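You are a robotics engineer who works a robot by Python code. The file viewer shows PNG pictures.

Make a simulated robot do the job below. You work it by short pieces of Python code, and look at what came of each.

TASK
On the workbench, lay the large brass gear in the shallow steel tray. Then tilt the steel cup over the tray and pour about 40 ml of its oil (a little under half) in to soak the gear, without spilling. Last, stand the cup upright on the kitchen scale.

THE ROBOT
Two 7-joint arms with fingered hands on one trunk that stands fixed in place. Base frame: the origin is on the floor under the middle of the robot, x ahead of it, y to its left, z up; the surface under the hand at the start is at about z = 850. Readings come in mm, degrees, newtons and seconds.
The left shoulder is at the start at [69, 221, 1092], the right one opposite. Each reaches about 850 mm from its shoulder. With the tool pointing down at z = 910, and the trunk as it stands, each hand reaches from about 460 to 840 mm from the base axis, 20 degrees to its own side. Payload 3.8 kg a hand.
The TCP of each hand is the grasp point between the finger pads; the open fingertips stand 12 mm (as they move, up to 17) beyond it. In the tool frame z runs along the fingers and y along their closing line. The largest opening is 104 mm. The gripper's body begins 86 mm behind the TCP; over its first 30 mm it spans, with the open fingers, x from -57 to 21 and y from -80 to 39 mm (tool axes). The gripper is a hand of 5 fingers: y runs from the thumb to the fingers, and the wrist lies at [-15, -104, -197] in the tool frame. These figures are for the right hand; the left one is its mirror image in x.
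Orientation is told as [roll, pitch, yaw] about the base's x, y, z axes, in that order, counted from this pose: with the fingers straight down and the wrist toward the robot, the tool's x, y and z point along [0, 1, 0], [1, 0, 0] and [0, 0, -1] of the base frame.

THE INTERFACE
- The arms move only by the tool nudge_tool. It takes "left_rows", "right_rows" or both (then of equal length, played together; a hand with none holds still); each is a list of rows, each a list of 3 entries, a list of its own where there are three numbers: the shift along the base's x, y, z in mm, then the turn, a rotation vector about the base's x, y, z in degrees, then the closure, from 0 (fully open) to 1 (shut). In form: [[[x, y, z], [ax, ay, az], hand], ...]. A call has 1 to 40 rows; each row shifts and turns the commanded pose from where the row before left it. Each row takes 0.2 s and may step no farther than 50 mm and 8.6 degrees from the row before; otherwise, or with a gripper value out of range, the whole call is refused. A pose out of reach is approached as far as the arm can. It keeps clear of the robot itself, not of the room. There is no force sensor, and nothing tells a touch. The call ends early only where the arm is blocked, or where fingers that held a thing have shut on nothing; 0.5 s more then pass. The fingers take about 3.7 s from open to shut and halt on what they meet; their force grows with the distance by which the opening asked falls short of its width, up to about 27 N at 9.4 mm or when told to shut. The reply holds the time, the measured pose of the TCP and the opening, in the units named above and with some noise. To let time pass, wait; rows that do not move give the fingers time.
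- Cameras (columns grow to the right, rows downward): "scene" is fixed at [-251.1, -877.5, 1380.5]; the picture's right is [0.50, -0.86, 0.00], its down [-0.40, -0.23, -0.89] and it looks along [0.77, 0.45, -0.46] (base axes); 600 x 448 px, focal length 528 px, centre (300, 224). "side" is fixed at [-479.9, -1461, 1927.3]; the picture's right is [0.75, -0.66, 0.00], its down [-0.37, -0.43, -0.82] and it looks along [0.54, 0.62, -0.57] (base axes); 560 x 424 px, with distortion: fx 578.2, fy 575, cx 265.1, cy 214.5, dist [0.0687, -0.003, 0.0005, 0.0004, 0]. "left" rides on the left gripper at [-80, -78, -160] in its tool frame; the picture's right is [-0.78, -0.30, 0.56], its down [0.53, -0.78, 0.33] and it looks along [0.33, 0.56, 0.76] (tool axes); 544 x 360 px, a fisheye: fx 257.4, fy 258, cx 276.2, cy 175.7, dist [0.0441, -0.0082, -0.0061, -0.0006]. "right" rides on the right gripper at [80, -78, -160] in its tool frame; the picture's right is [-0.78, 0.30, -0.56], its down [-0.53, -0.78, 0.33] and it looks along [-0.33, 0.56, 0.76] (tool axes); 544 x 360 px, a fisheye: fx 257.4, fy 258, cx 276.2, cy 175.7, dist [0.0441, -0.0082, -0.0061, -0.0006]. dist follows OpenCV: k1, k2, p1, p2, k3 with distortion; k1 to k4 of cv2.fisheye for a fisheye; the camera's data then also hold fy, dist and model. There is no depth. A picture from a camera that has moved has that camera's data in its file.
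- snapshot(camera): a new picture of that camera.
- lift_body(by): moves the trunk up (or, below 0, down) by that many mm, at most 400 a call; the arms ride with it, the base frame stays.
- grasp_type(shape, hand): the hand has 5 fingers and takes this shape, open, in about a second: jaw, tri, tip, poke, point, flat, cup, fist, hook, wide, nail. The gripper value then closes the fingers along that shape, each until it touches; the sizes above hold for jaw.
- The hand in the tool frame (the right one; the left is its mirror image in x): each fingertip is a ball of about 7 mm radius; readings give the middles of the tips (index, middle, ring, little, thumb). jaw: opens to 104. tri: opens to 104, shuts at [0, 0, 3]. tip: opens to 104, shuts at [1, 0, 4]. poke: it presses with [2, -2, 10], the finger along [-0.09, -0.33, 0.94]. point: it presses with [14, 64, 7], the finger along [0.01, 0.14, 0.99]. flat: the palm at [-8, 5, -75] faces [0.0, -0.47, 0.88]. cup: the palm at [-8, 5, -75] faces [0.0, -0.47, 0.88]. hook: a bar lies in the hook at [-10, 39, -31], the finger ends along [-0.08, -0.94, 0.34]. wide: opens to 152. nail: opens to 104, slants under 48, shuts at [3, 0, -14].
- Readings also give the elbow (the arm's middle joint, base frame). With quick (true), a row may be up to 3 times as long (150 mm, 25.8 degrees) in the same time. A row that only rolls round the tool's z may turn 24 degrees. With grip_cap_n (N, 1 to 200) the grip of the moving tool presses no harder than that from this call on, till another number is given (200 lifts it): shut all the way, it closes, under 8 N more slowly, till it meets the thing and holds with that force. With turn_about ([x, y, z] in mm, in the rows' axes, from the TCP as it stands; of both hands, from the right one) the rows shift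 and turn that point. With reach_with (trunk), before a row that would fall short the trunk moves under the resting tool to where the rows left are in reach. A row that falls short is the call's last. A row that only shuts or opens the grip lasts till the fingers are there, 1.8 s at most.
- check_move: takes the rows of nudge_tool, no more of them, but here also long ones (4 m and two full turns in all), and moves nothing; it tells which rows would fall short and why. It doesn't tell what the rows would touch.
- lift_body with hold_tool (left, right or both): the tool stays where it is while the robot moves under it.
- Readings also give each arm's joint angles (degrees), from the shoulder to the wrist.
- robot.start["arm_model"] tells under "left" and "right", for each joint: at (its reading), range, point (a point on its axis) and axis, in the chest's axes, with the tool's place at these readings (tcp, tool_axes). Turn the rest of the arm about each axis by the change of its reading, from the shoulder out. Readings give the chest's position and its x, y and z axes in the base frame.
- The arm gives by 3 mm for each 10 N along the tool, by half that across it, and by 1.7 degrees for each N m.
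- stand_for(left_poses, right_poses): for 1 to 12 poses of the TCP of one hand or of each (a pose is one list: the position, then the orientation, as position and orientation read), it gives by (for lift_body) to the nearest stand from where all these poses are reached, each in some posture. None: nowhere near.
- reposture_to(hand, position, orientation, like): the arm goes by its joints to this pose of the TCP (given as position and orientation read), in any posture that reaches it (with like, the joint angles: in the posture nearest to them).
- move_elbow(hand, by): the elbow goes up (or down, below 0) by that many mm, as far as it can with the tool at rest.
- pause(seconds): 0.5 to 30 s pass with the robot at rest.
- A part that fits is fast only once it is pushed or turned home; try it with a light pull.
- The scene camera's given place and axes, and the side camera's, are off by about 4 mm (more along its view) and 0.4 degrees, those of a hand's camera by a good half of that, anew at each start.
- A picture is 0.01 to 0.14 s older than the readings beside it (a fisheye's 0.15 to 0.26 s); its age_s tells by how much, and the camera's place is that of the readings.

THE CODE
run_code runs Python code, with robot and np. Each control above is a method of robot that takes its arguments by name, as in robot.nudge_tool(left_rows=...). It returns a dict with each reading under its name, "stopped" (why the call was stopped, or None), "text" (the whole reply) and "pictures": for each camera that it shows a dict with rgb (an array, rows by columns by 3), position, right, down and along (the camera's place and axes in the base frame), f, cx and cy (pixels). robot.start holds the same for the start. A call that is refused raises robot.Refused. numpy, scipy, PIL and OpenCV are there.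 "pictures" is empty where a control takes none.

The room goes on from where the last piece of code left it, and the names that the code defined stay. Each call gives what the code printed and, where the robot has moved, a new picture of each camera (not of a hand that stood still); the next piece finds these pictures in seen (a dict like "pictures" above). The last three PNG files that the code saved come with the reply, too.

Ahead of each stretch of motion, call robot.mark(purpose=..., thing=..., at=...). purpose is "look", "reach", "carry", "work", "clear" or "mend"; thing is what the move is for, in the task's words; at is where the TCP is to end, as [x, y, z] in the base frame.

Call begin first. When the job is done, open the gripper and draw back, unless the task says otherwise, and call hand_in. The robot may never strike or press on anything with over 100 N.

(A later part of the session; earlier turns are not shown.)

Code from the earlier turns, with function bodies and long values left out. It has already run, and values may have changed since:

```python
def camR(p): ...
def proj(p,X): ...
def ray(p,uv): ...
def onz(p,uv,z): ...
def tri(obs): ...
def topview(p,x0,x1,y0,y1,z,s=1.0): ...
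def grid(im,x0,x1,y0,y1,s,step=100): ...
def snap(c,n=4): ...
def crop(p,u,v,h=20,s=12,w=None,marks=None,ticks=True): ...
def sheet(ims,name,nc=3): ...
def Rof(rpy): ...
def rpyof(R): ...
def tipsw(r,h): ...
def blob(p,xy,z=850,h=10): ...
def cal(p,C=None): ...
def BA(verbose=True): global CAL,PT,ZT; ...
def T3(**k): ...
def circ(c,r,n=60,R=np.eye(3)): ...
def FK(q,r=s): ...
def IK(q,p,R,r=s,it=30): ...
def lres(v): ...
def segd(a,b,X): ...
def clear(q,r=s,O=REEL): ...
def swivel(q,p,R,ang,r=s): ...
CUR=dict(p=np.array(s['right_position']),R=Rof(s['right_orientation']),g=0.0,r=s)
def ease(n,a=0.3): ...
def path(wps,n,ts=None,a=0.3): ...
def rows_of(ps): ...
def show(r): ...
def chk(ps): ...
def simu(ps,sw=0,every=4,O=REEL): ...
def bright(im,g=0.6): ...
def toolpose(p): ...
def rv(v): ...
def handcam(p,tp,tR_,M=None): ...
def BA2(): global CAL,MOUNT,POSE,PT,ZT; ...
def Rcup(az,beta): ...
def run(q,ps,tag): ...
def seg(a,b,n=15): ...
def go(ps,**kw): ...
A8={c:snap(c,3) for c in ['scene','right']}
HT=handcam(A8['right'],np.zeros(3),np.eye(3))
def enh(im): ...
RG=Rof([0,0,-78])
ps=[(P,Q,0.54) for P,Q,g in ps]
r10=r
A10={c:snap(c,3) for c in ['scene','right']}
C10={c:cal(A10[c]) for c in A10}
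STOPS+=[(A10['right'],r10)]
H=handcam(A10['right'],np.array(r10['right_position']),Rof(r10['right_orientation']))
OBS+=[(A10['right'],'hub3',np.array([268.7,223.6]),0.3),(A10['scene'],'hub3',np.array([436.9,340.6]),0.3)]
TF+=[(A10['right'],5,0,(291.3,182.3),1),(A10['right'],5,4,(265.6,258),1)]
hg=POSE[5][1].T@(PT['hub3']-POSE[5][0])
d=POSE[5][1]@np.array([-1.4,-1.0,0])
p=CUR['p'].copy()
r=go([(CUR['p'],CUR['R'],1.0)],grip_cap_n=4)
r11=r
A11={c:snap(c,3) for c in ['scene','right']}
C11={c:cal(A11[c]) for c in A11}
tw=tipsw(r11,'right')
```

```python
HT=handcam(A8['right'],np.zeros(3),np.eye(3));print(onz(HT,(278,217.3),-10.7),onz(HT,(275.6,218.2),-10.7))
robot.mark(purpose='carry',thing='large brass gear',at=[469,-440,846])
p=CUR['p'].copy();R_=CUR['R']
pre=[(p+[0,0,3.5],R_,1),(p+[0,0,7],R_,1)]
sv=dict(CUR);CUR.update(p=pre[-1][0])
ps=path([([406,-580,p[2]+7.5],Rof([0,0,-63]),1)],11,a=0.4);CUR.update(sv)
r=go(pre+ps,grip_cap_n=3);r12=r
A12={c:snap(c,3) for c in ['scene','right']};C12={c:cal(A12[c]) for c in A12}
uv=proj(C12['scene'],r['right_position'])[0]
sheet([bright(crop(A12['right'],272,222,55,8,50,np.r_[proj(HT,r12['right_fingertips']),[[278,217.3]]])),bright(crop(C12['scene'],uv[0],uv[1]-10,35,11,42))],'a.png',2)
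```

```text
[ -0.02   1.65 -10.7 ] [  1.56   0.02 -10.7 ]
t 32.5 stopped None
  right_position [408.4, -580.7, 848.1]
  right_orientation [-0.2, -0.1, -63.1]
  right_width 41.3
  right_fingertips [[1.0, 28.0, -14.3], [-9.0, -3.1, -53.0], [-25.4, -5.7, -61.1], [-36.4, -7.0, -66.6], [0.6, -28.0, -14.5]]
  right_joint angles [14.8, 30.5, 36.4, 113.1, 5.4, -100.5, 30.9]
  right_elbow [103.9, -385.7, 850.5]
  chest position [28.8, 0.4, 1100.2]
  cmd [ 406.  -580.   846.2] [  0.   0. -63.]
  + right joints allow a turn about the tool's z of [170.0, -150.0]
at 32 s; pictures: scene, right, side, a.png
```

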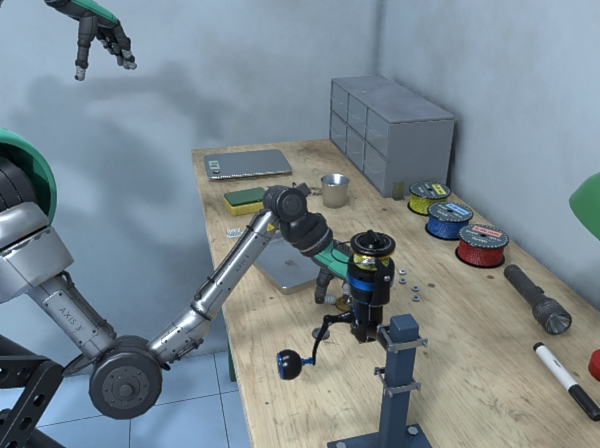

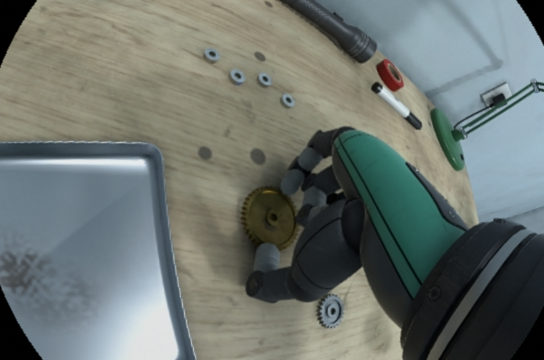

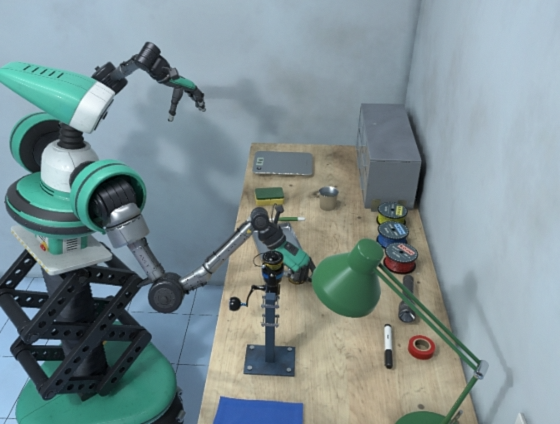

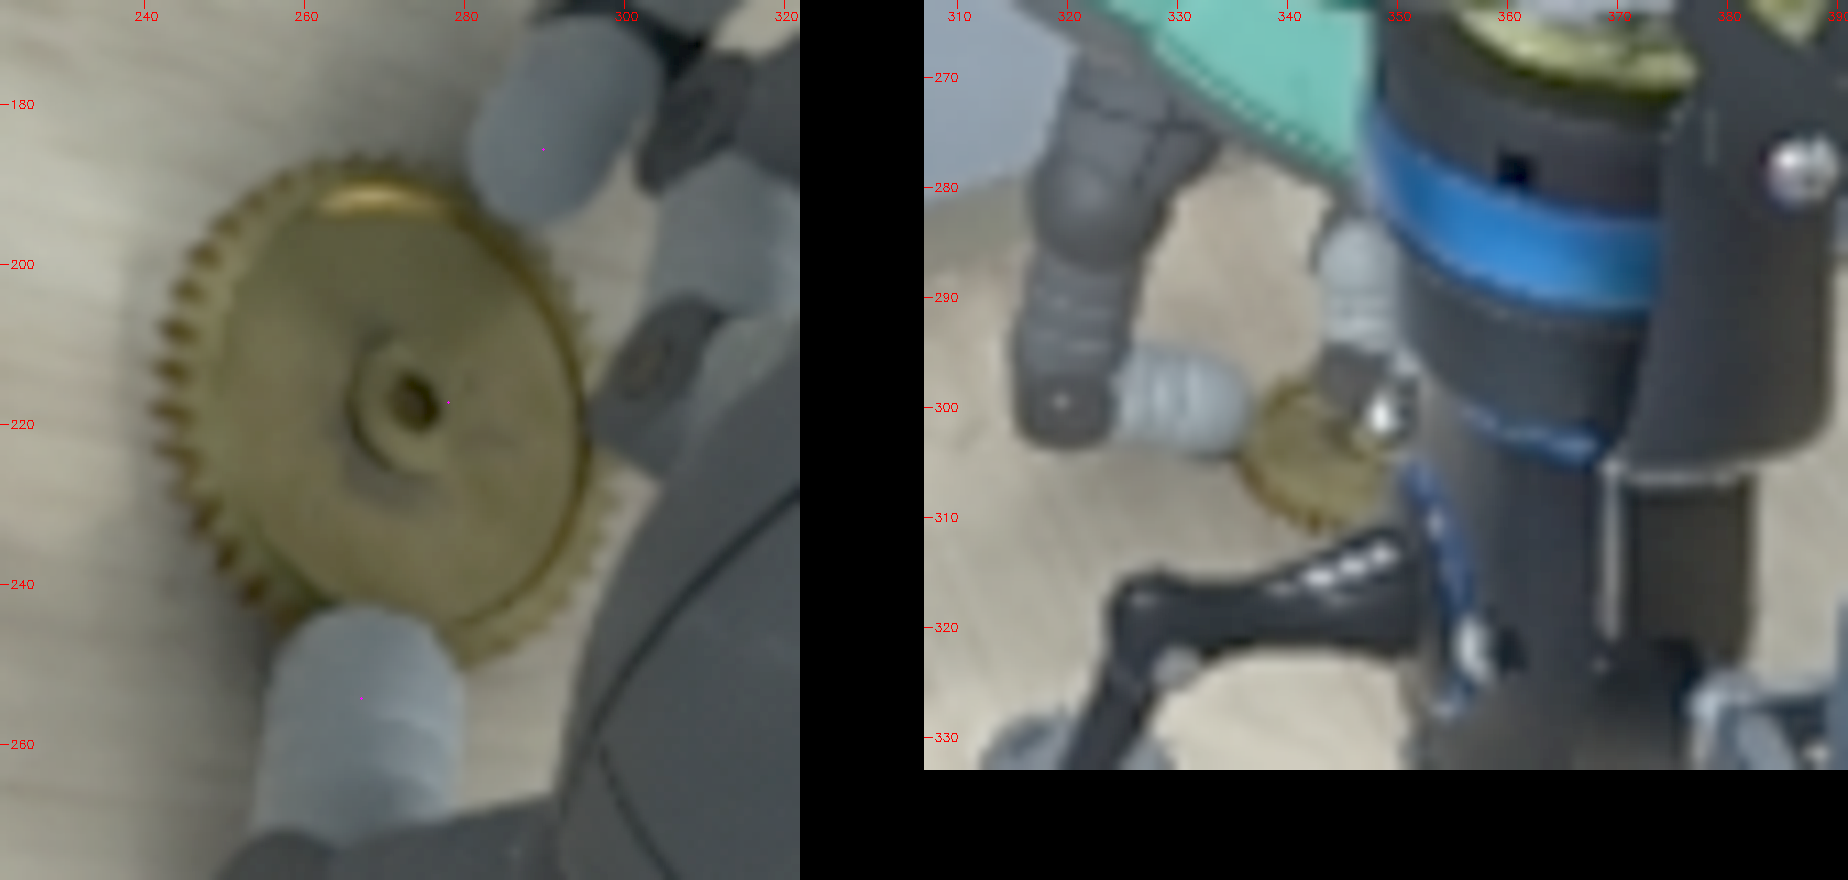

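```python
STOPS+=[(A12['right'],r12)]
H=handcam(A12['right'],np.array(r12['right_position']),Rof(r12['right_orientation']))
for k,uv in dict(k4=(260,56),k6=(205,153),k7=(258,156)).items():
    b=blob(H,onz(H,uv,850)[:2]);print(k,b,proj(H,PT[k]));OBS.append((A12['right'],k,b,0.35))
TF+=[(A12['right'],6,0,(289,186.8),1),(A12['right'],6,4,(268,253.7),1),(A12['scene'],6,4,(332,299.5),0.6)]
BA2()
H=handcam(A12['right'],*POSE[6]);C12['scene']=cal(A12['scene'])
ims=[];im2=[]
for dz in(0,2,4):
    h=onz(H,(273.7,217.3),855.3+dz);print(dz,POSE[6][1].T@(h-POSE[6][0]))
    gm=np.r_[circ(h-[0,0,1.1],24),circ(h-[0,0,5.1],24),[h]]
    ims.append(enh(crop(C12['scene'],342,303,14,18,14,proj(C12['scene'],gm))))
    im2.append(enh(crop(H,272,218,36,7,36,proj(H,gm))))
sheet(ims+im2,'a.png',3)
```

```text
k4 [260.07  56.75] [[259.45  58.19]]
k6 [205.1  153.51] [[204.03 154.55]]
k7 [258.95 157.29] [[256.91 158.07]]
cost 32.817098741084344 155 ZT 850.4143548598116 0.5124381332224047 mount [  80.28  -78.17 -159.94] [  78.41  -77.24 -158.59]
{'scene': array([-2.68, -2.61,  4.76,  0.09,  0.36,  0.41]), 'side': array([ 0.31,  1.42,  1.04, -0.27, -0.08,  0.  ]), 'right': array([ 0.97,  0.73,  2.17,  0.06, -0.1 ,  0.2 ]), 'left': array([-0.56,  1.68, -1.83,  0.  ,  0.04,  0.06])}
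[ 345.73 -501.74 1188.78] [-0.13 -0.02 -0.13] [345.4, -502.1, 1189.8] [-0.1, 0.0, -0.1]
[ 404.34 -734.64  914.08] [  0.14   0.13 -90.25] [404.9, -734.7, 914.2] [0.2, 0.2, -90.2]
[ 323.29 -796.37  868.17] [   0.36    0.08 -121.73] [323.2, -795.8, 868.2] [0.4, 0.1, -122.0]
[ 321.27 -797.99  852.32] [   0.41    0.08 -122.05] [321.9, -798.6, 851.8] [0.4, 0.1, -122.0]
[ 388.3  -753.28  871.72] [  0.14   0.26 -82.06] [387.8, -754.2, 871.5] [0.0, 0.2, -82.3]
[ 394.28 -734.78  855.87] [  0.04  -0.07 -78.11] [394.7, -733.6, 855.4] [0.1, -0.1, -78.0]
[ 408.3  -579.73  847.69] [ -0.23  -0.01 -63.22] [408.4, -580.7, 848.1] [-0.2, -0.1, -63.1]
0 [ 1.67  1.43 -7.62]
2 [ 2.69  0.39 -9.62]
4 [  3.71  -0.66 -11.62]
at 32 s; pictures: a.png
```

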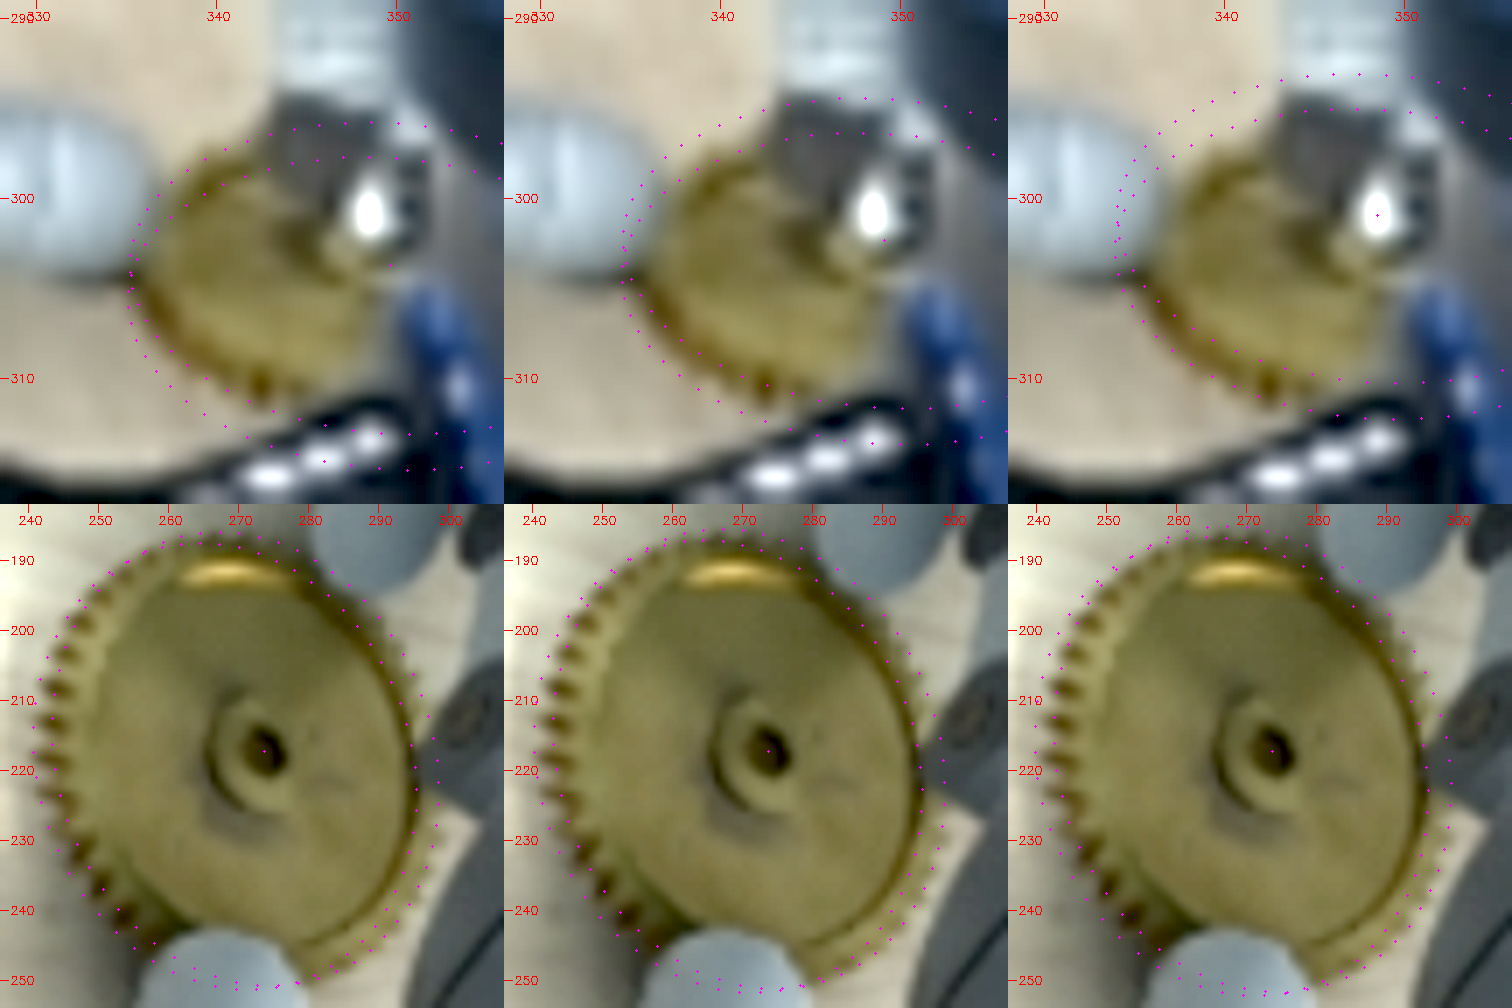

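```python
robot.mark(purpose='mend',thing='large brass gear',at=[410,-580,844])
p=CUR['p'].copy();R_=CUR['R']
d=R_[:,0]*1.6
r=go([(p+[0,0,-2],R_,1),(p+[0,0,-2],R_,0.54),(p+d+[0,0,-3.5],R_,0.54),(p+d+[0,0,-7],R_,0.54)])
r=go([(CUR['p'],CUR['R'],1.0)],grip_cap_n=3);r13=r
A13={c:snap(c,3) for c in ['scene','right']};C13={c:cal(A13[c]) for c in A13}
HT=handcam(A8['right'],np.zeros(3),np.eye(3))
sheet([bright(crop(A13['right'],272,222,55,8,50,np.r_[proj(HT,r13['right_fingertips']),[[278,217.3]]])),enh(crop(C13['scene'],336,303,22,18,24))],'a.png',2)
H=handcam(A12['right'],*POSE[6]);print([onz(H,uv,867.5) for uv in[(161,149),(170,240),(190,340),(60,142)]])
```

```text
t 34.3 stopped None
  right_position [409.2, -579.3, 842.9]
  right_orientation [-0.1, 0.0, -63.1]
  right_width 47.1
  right_fingertips [[1.0, 31.3, -14.0], [-9.0, -3.3, -46.8], [-25.3, -6.8, -56.7], [-36.8, -7.4, -62.3], [-0.3, -31.2, -15.0]]
  right_joint angles [14.7, 30.1, 36.2, 112.6, 5.3, -99.8, 31.1]
  right_elbow [104.5, -384.2, 847.0]
  chest position [29.8, -0.2, 1100.2]
  cmd [ 407.43 -579.27  839.2 ] [  0.   0. -63.]
  + right joints allow a turn about the tool's z of [170.0, -150.0]
t 35.4 stopped None
  right_position [409.6, -580.3, 841.8]
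  right_orientation [-0.1, -0.2, -63.1]
  right_width 42.7
  right_fingertips [[1.0, 27.6, -15.1], [-8.8, -2.7, -52.7], [-24.5, -7.9, -59.5], [-36.1, -8.8, -65.7], [0.9, -27.9, -15.0]]
  right_joint angles [14.5, 30.0, 36.2, 112.7, 5.1, -99.5, 31.2]
  right_elbow [104.4, -384.3, 849.1]
  chest position [30.1, -0.7, 1100.1]
  cmd [ 407.43 -579.27  839.2 ] [  0.   0. -63.]
  + right joints allow a turn about the tool's z of [170.0, -150.0]
[array([ 486.41, -531.88,  867.5 ]), array([ 440.3 , -507.66,  867.5 ]), array([ 392.25, -482.63,  867.5 ]), array([ 516.33, -481.73,  867.5 ])]
at 35 s; pictures: scene, right, side, a.png
```

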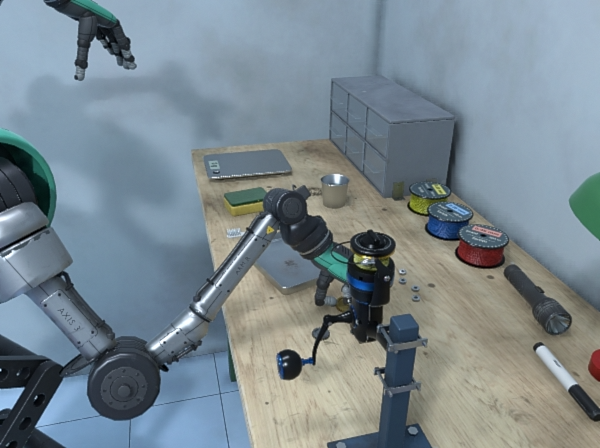

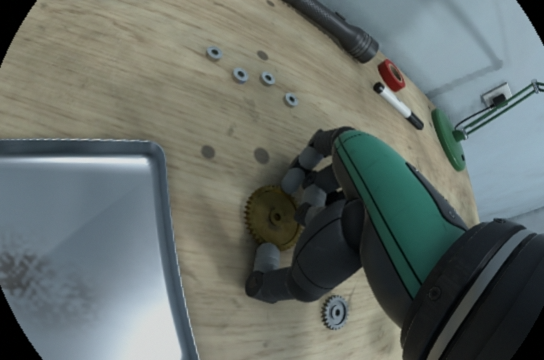

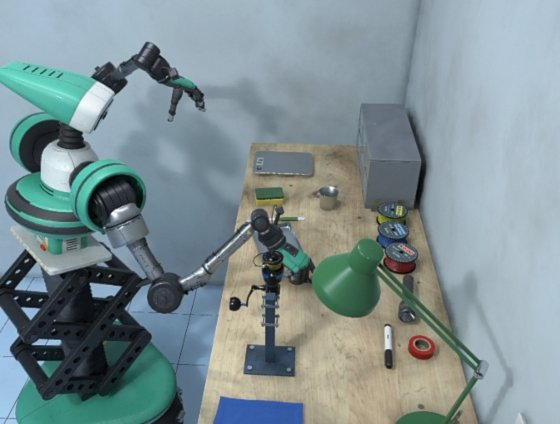

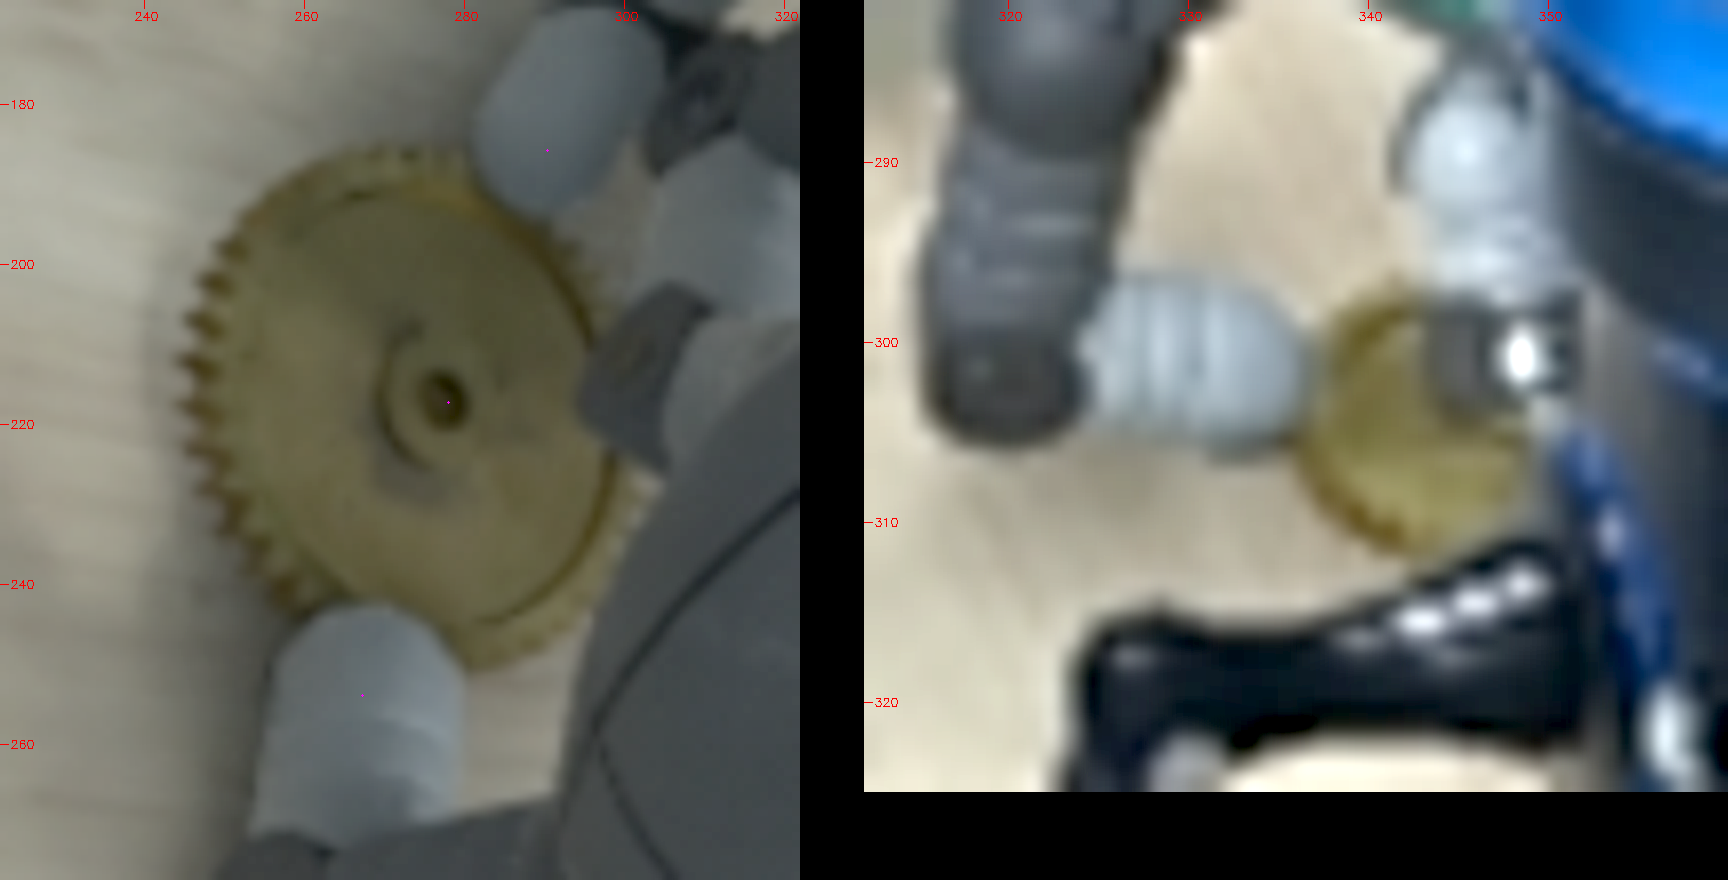

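```python
robot.mark(purpose='carry',thing='large brass gear',at=[470,-437,845])
p=CUR['p'].copy();D=np.array([60.5,143,0])
fr=[0,0.03,0.15,0.38,0.64,0.85,0.96,1,1]
zs=[845,856,867,870,870,867,857,847.5,843.5]
ps=[(np.r_[(p+D*f)[:2],z],Rof([0,0,-63+6*f]),1) for f,z in zip(fr,zs)]
print(robot.check_move(right_rows=rows_of(ps))['text'][:60])
r=go(ps);r14=r
A14={c:snap(c,3) for c in ['scene','right','left']};C14={c:cal(A14[c]) for c in A14}
sheet([bright(crop(A14['right'],272,222,55,8,50,np.r_[proj(HT,r14['right_fingertips']),[[278,217.3]]])),enh(crop(C14['scene'],295,255,45,9,55))],'a.png',2)
```

```text
every row is in reach
right fingertips at the last pose, as 
t 36.9 stopped stopped in row 6 (right hand): the held thing left the tool; the commanded pose is now the measured one
  right_position [454.9, -469.8, 870.4]
  right_orientation [-0.5, -0.2, -58.4]
  right_width 27.2
  right_fingertips [[3.3, 18.6, -13.4], [-9.0, -3.6, -46.7], [-25.4, -7.6, -54.7], [-36.7, -7.7, -62.3], [1.7, -22.8, -14.7]]
  right_joint angles [22.5, 28.3, 19.2, 120.6, -0.1, -110.8, 38.3]
  right_elbow [144.6, -367.4, 850.3]
  chest position [29.5, -0.3, 1099.6]
  cmd [ 454.9 -469.8  870.4] [ -0.5  -0.2 -58.4]
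  + right joints allow a turn about the tool's z of [10.0, -230.0]
  + stopped in row 6 (right hand) the held thing left the tool; the commanded pose is now the measured one
at 37 s; pictures: scene, right, side, a.png
```

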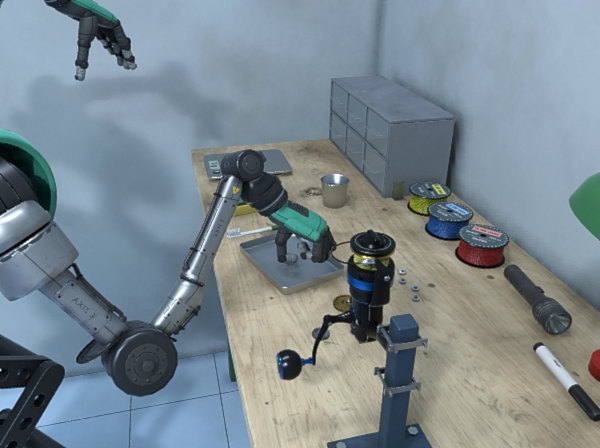

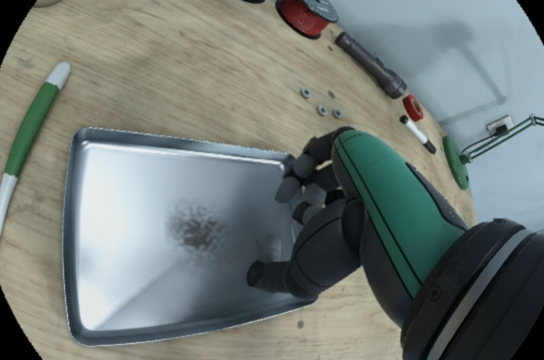

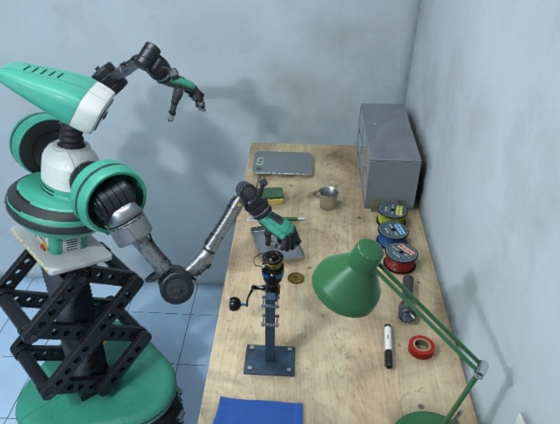

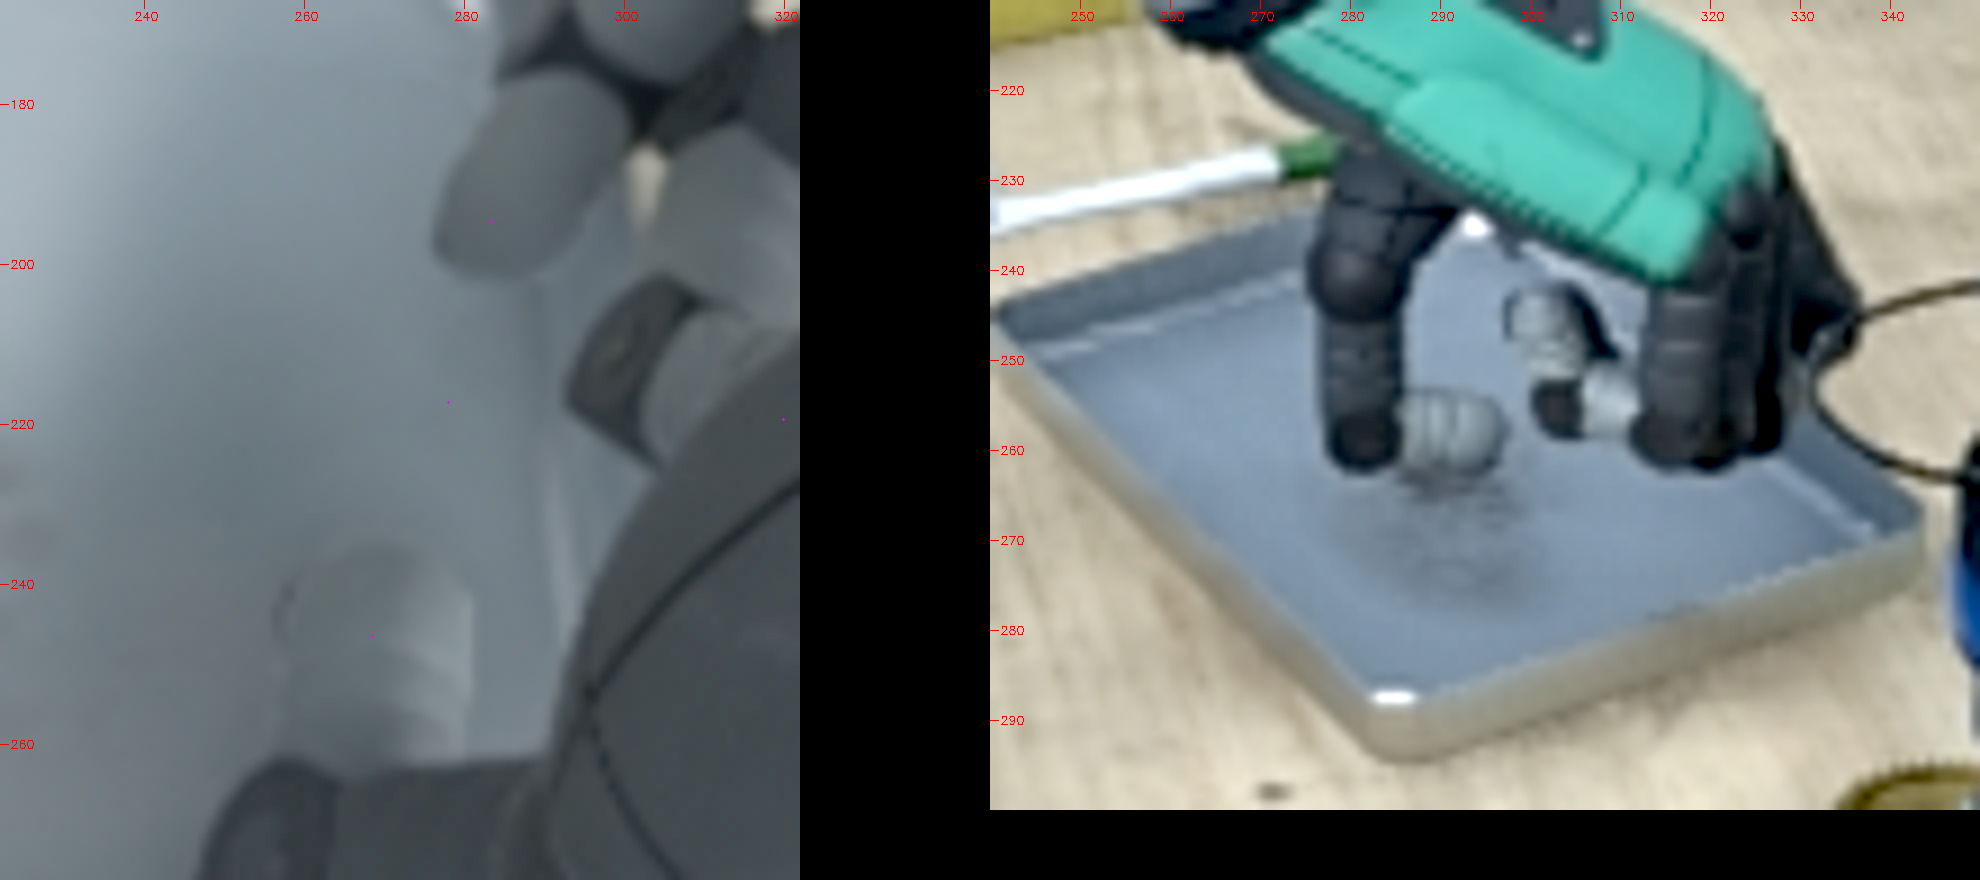

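```python
A14['side']=snap('side',3);C14={c:cal(A14[c]) for c in A14}
G4=onz(C14['side'],(296,277.3),853);print(G4)
gm=np.r_[circ([*G4[:2],854.3],24),circ([*G4[:2],850.4],24),[[*G4[:2],855.4]]]
sheet([enh(crop(C14['scene'],345,302,18,18,18,proj(C14['scene'],gm))),enh(crop(C14['side'],296,277,18,18,18,proj(C14['side'],gm)))],'a.png',2)
```

```text
[ 413.96 -572.57  853.  ]
at 38 s; pictures: a.png
```

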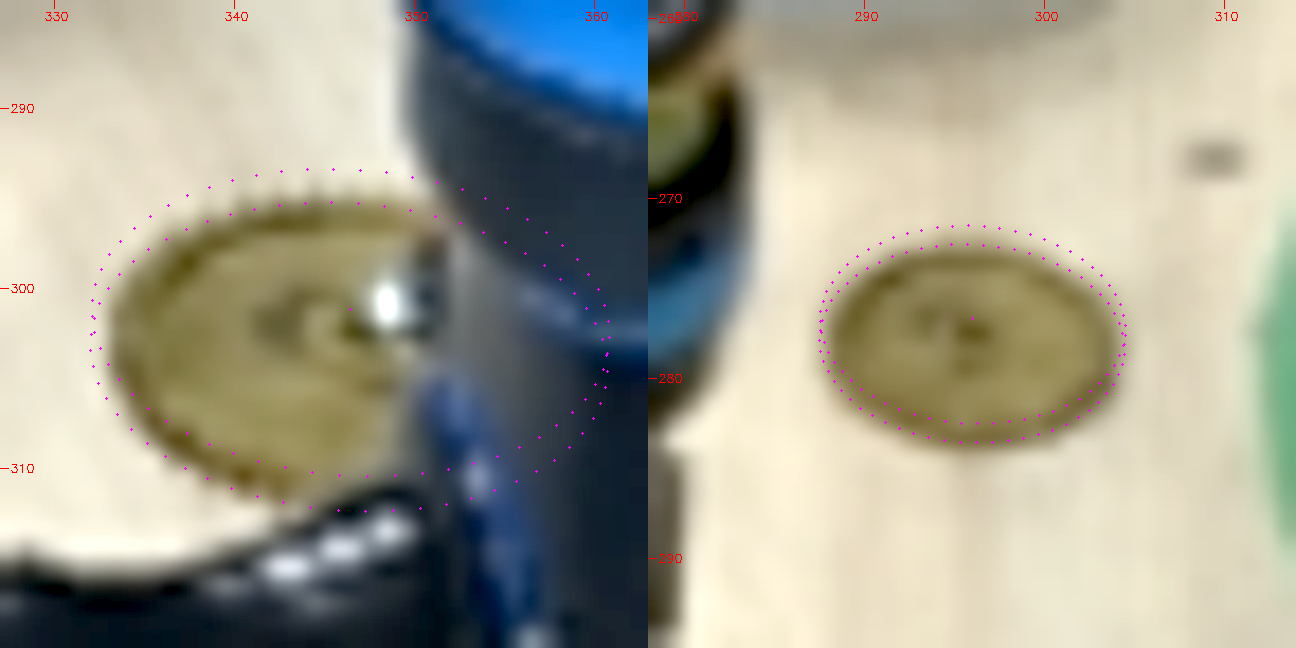

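```python
G4=(onz(C14['side'],(295.9,277.6),855.4)+onz(C14['scene'],(346.7,302.2),855.4))/2;print(G4)
robot.mark(purpose='mend',thing='large brass gear',at=[411,-575,843])
RG=Rof([0,0,-57]);t=G4-RG[:,0]*0.9
ps=path([([t[0]+12,t[1]+26,870],RG,0.54),([t[0],t[1],853],RG,0.54)],9)
ps=[(P,Q,0.54) for P,Q,g in ps]
r=go(ps);r15=r
A15={c:snap(c,3) for c in ['scene','right']};C15={c:cal(A15[c]) for c in A15}
tw=tipsw(r15,'right');print(tw[[0,4]])
sheet([bright(crop(A15['right'],272,225,55,8,50,proj(HT,r15['right_fingertips']))),enh(crop(C15['scene'],336,298,22,18,24,proj(C15['scene'],tw)))],'a.png',2)
```

```text
[ 411.2  -574.76  855.4 ]
t 40.1 stopped None
  right_position [408.8, -574.8, 850.6]
  right_orientation [0.0, 0.0, -57.0]
  right_width 48.3
  right_fingertips [[1.4, 30.3, -14.7], [-9.0, -3.6, -46.7], [-25.4, -7.6, -54.7], [-36.7, -7.7, -62.3], [1.8, -31.0, -13.6]]
  right_joint angles [14.7, 29.9, 38.1, 114.1, 8.9, -99.6, 25.2]
  right_elbow [102.8, -381.3, 849.3]
  chest position [29.3, -0.7, 1099.6]
  cmd [ 410.44 -575.25  853.  ] [  0.   0. -57.]
  + right joints allow a turn about the tool's z of [180.0, -150.0]
[[ 426.48 -599.45  865.3 ]
 [ 393.43 -547.82  864.2 ]]
at 40 s; pictures: scene, right, side, a.png
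```

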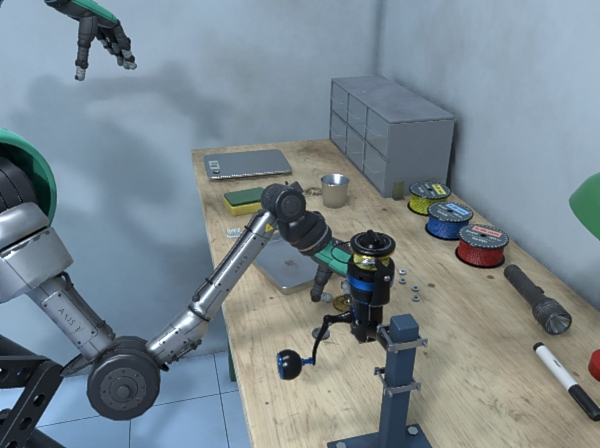

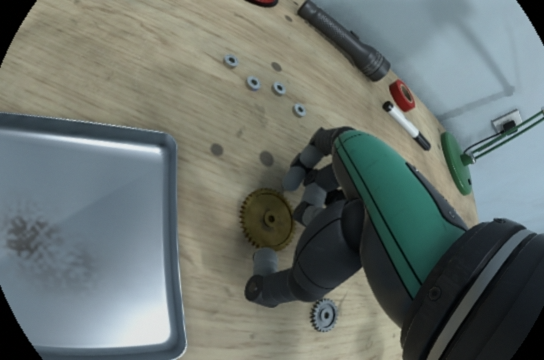

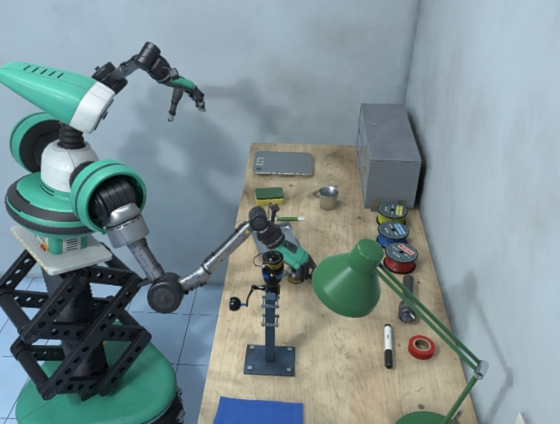

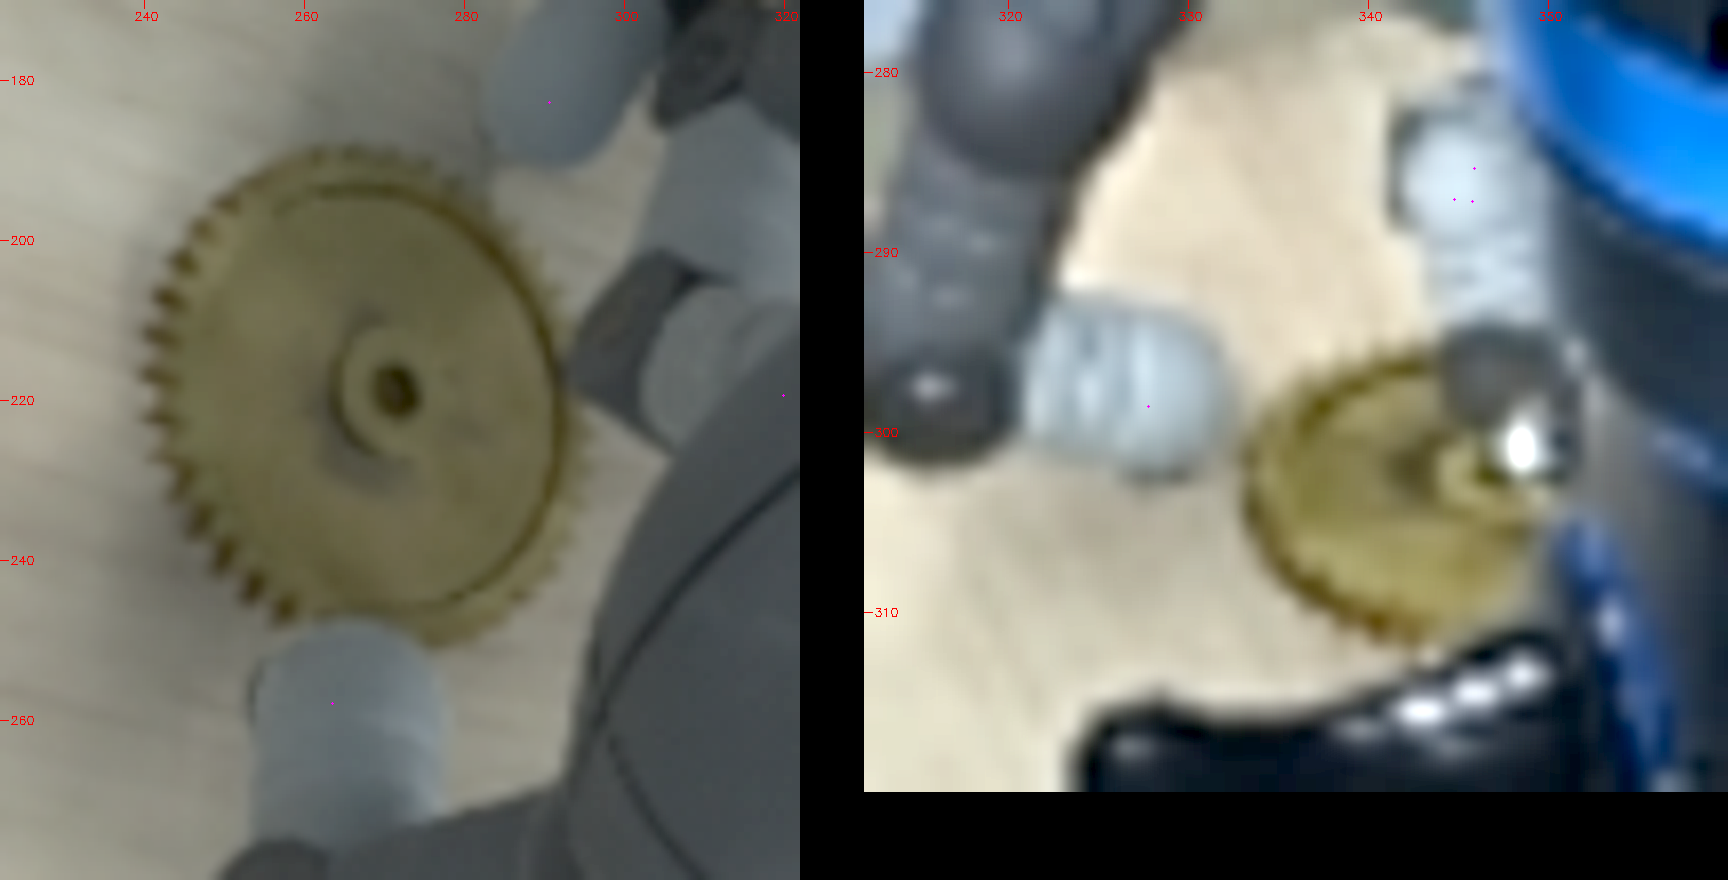

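```python
hg=onz(HT,(271.5,219),-4.5);print(hg)
d=CUR['R']@np.array([hg[0]-0.8,hg[1]-0.5,0]);d[2]=-10.5
p=CUR['p'].copy();R_=CUR['R']
r=go([(p+d*[1,1,0.55],R_,0.54),(p+d,R_,0.54),(p+d,R_,0.54),(p+d,R_,1.0),(p+d,R_,1.0),(p+d,R_,1.0)],grip_cap_n=10);r16=r
A16={c:snap(c,3) for c in ['scene','right']};C16={c:cal(A16[c]) for c in A16}
tw=tipsw(r16,'right');print(tw[[0,4]])
sheet([bright(crop(A16['right'],272,222,55,8,50,np.r_[proj(HT,r16['right_fingertips']),[[278,217.3]]])),enh(crop(C16['scene'],336,298,22,18,24,proj(C16['scene'],tw)))],'a.png',2)
```

```text
[ 1.32  0.91 -4.5 ]
t 41.8 stopped None
  right_position [409.9, -575.1, 844.0]
  right_orientation [0.0, -0.1, -57.1]
  right_width 42.9
  right_fingertips [[1.4, 29.2, -13.9], [-9.6, -2.6, -52.1], [-24.0, -8.2, -60.3], [-37.4, -8.2, -65.6], [1.1, -28.0, -15.1]]
  right_joint angles [13.9, 29.1, 38.0, 113.8, 8.5, -98.1, 25.3]
  right_elbow [99.1, -379.4, 844.3]
  chest position [29.0, -0.4, 1099.6]
  cmd [ 411.11 -575.31  842.5 ] [  0.   0. -57.]
  + right joints allow a turn about the tool's z of [180.0, -150.0]
[[ 426.92 -598.84  857.95]
 [ 395.6  -550.97  859.05]]
at 42 s; pictures: scene, right, side, a.png
```

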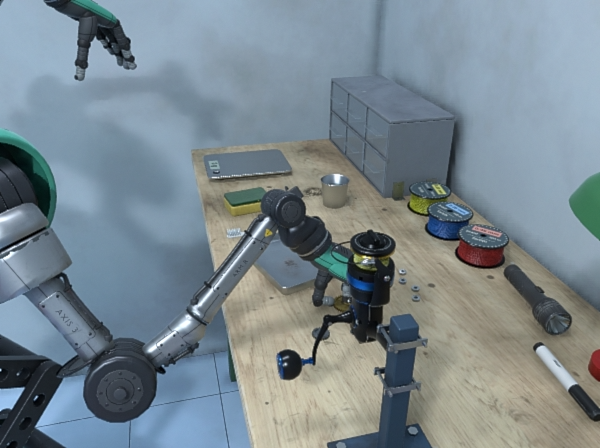

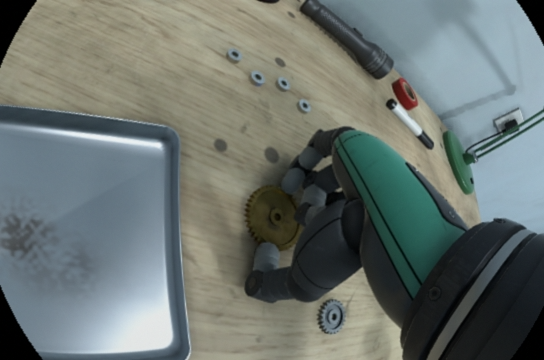

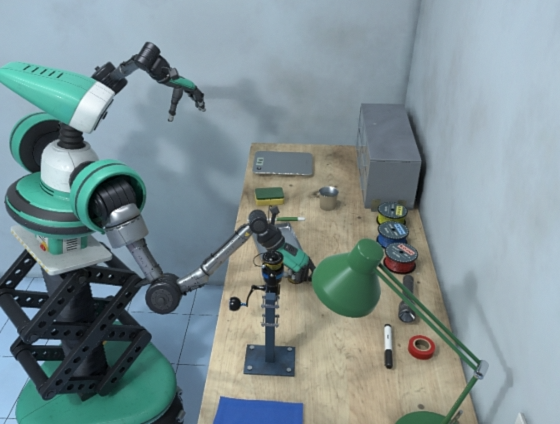

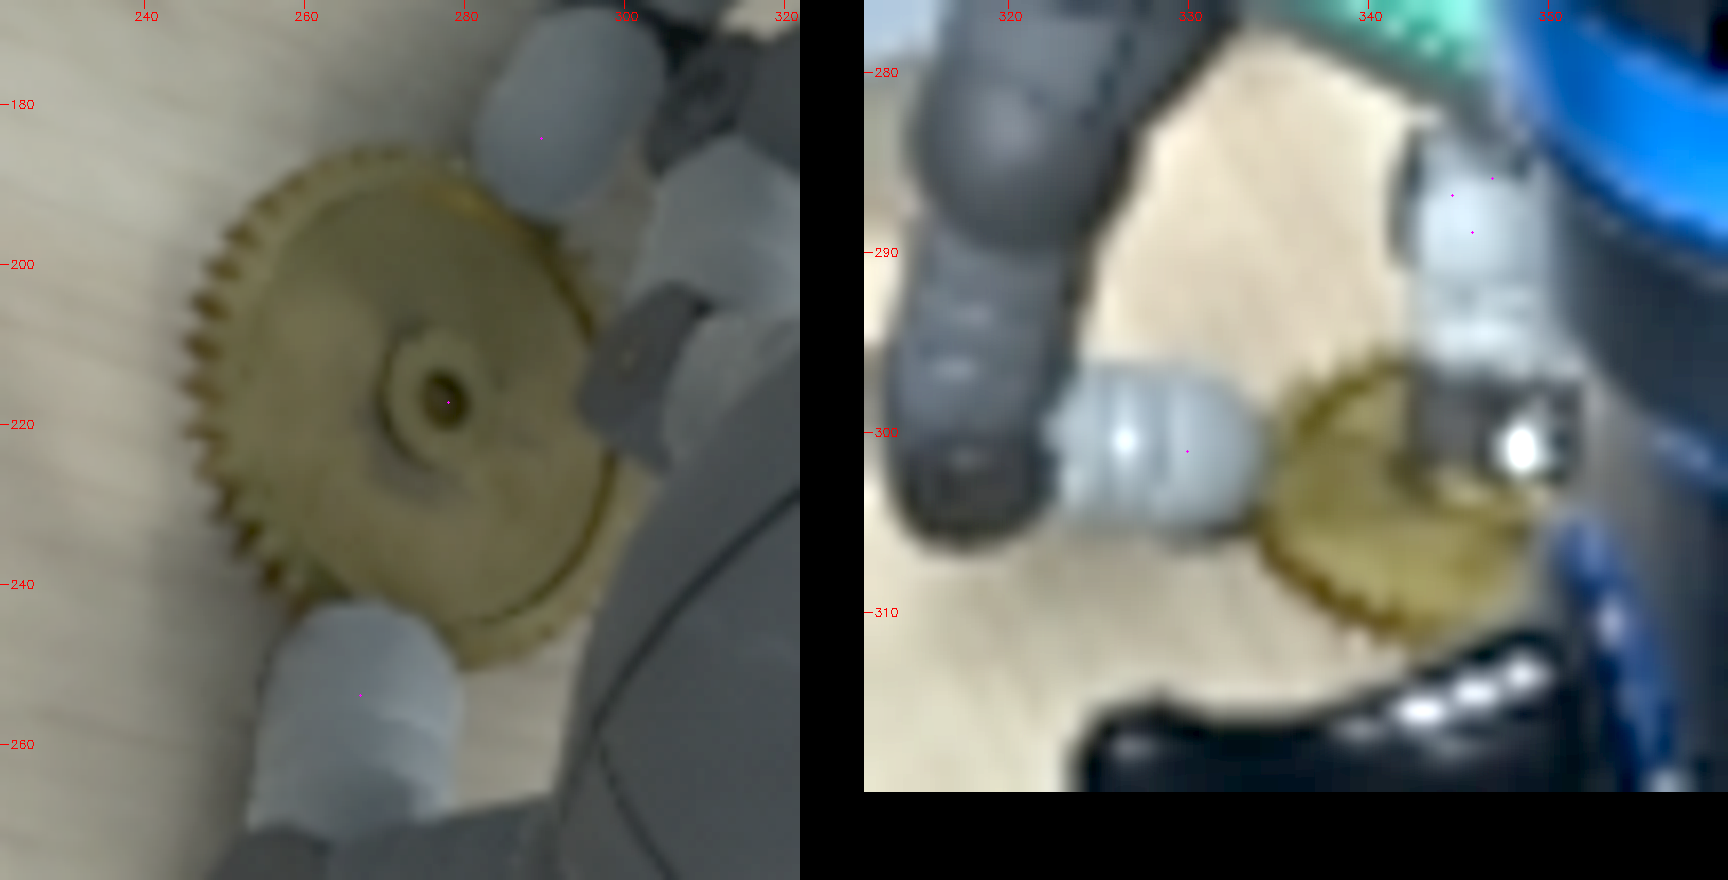

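```python
r=robot.pause(seconds=1.0);CUR['r']=r;show(r);r16=r
A16={c:snap(c,3) for c in ['scene','right']};C16={c:cal(A16[c]) for c in A16}
tw=tipsw(r16,'right');print(tw[[0,4]])
sheet([bright(crop(A16['right'],272,222,55,8,50,np.r_[proj(HT,r16['right_fingertips']),[[277.6,217]]])),enh(crop(C16['scene'],336,298,22,18,24,proj(C16['scene'],tw)))],'a.png',2)
```

```text
t 42.8 stopped None
  right_position [409.9, -575.1, 844.0]
  right_orientation [0.0, -0.1, -57.1]
  right_width 42.8
  right_fingertips [[1.4, 29.2, -13.9], [-9.6, -3.0, -52.9], [-25.4, -6.6, -60.7], [-36.8, -8.0, -66.2], [1.1, -28.0, -15.1]]
  right_joint angles [13.9, 29.1, 38.0, 113.8, 8.5, -98.1, 25.3]
  right_elbow [99.1, -379.4, 844.3]
  chest position [29.0, -0.4, 1099.6]
  cmd [ 411.11 -575.31  842.5 ] [  0.   0. -57.]
[[ 426.92 -598.84  857.95]
 [ 395.6  -550.97  859.05]]
at 43 s; pictures: scene, side, a.png
```

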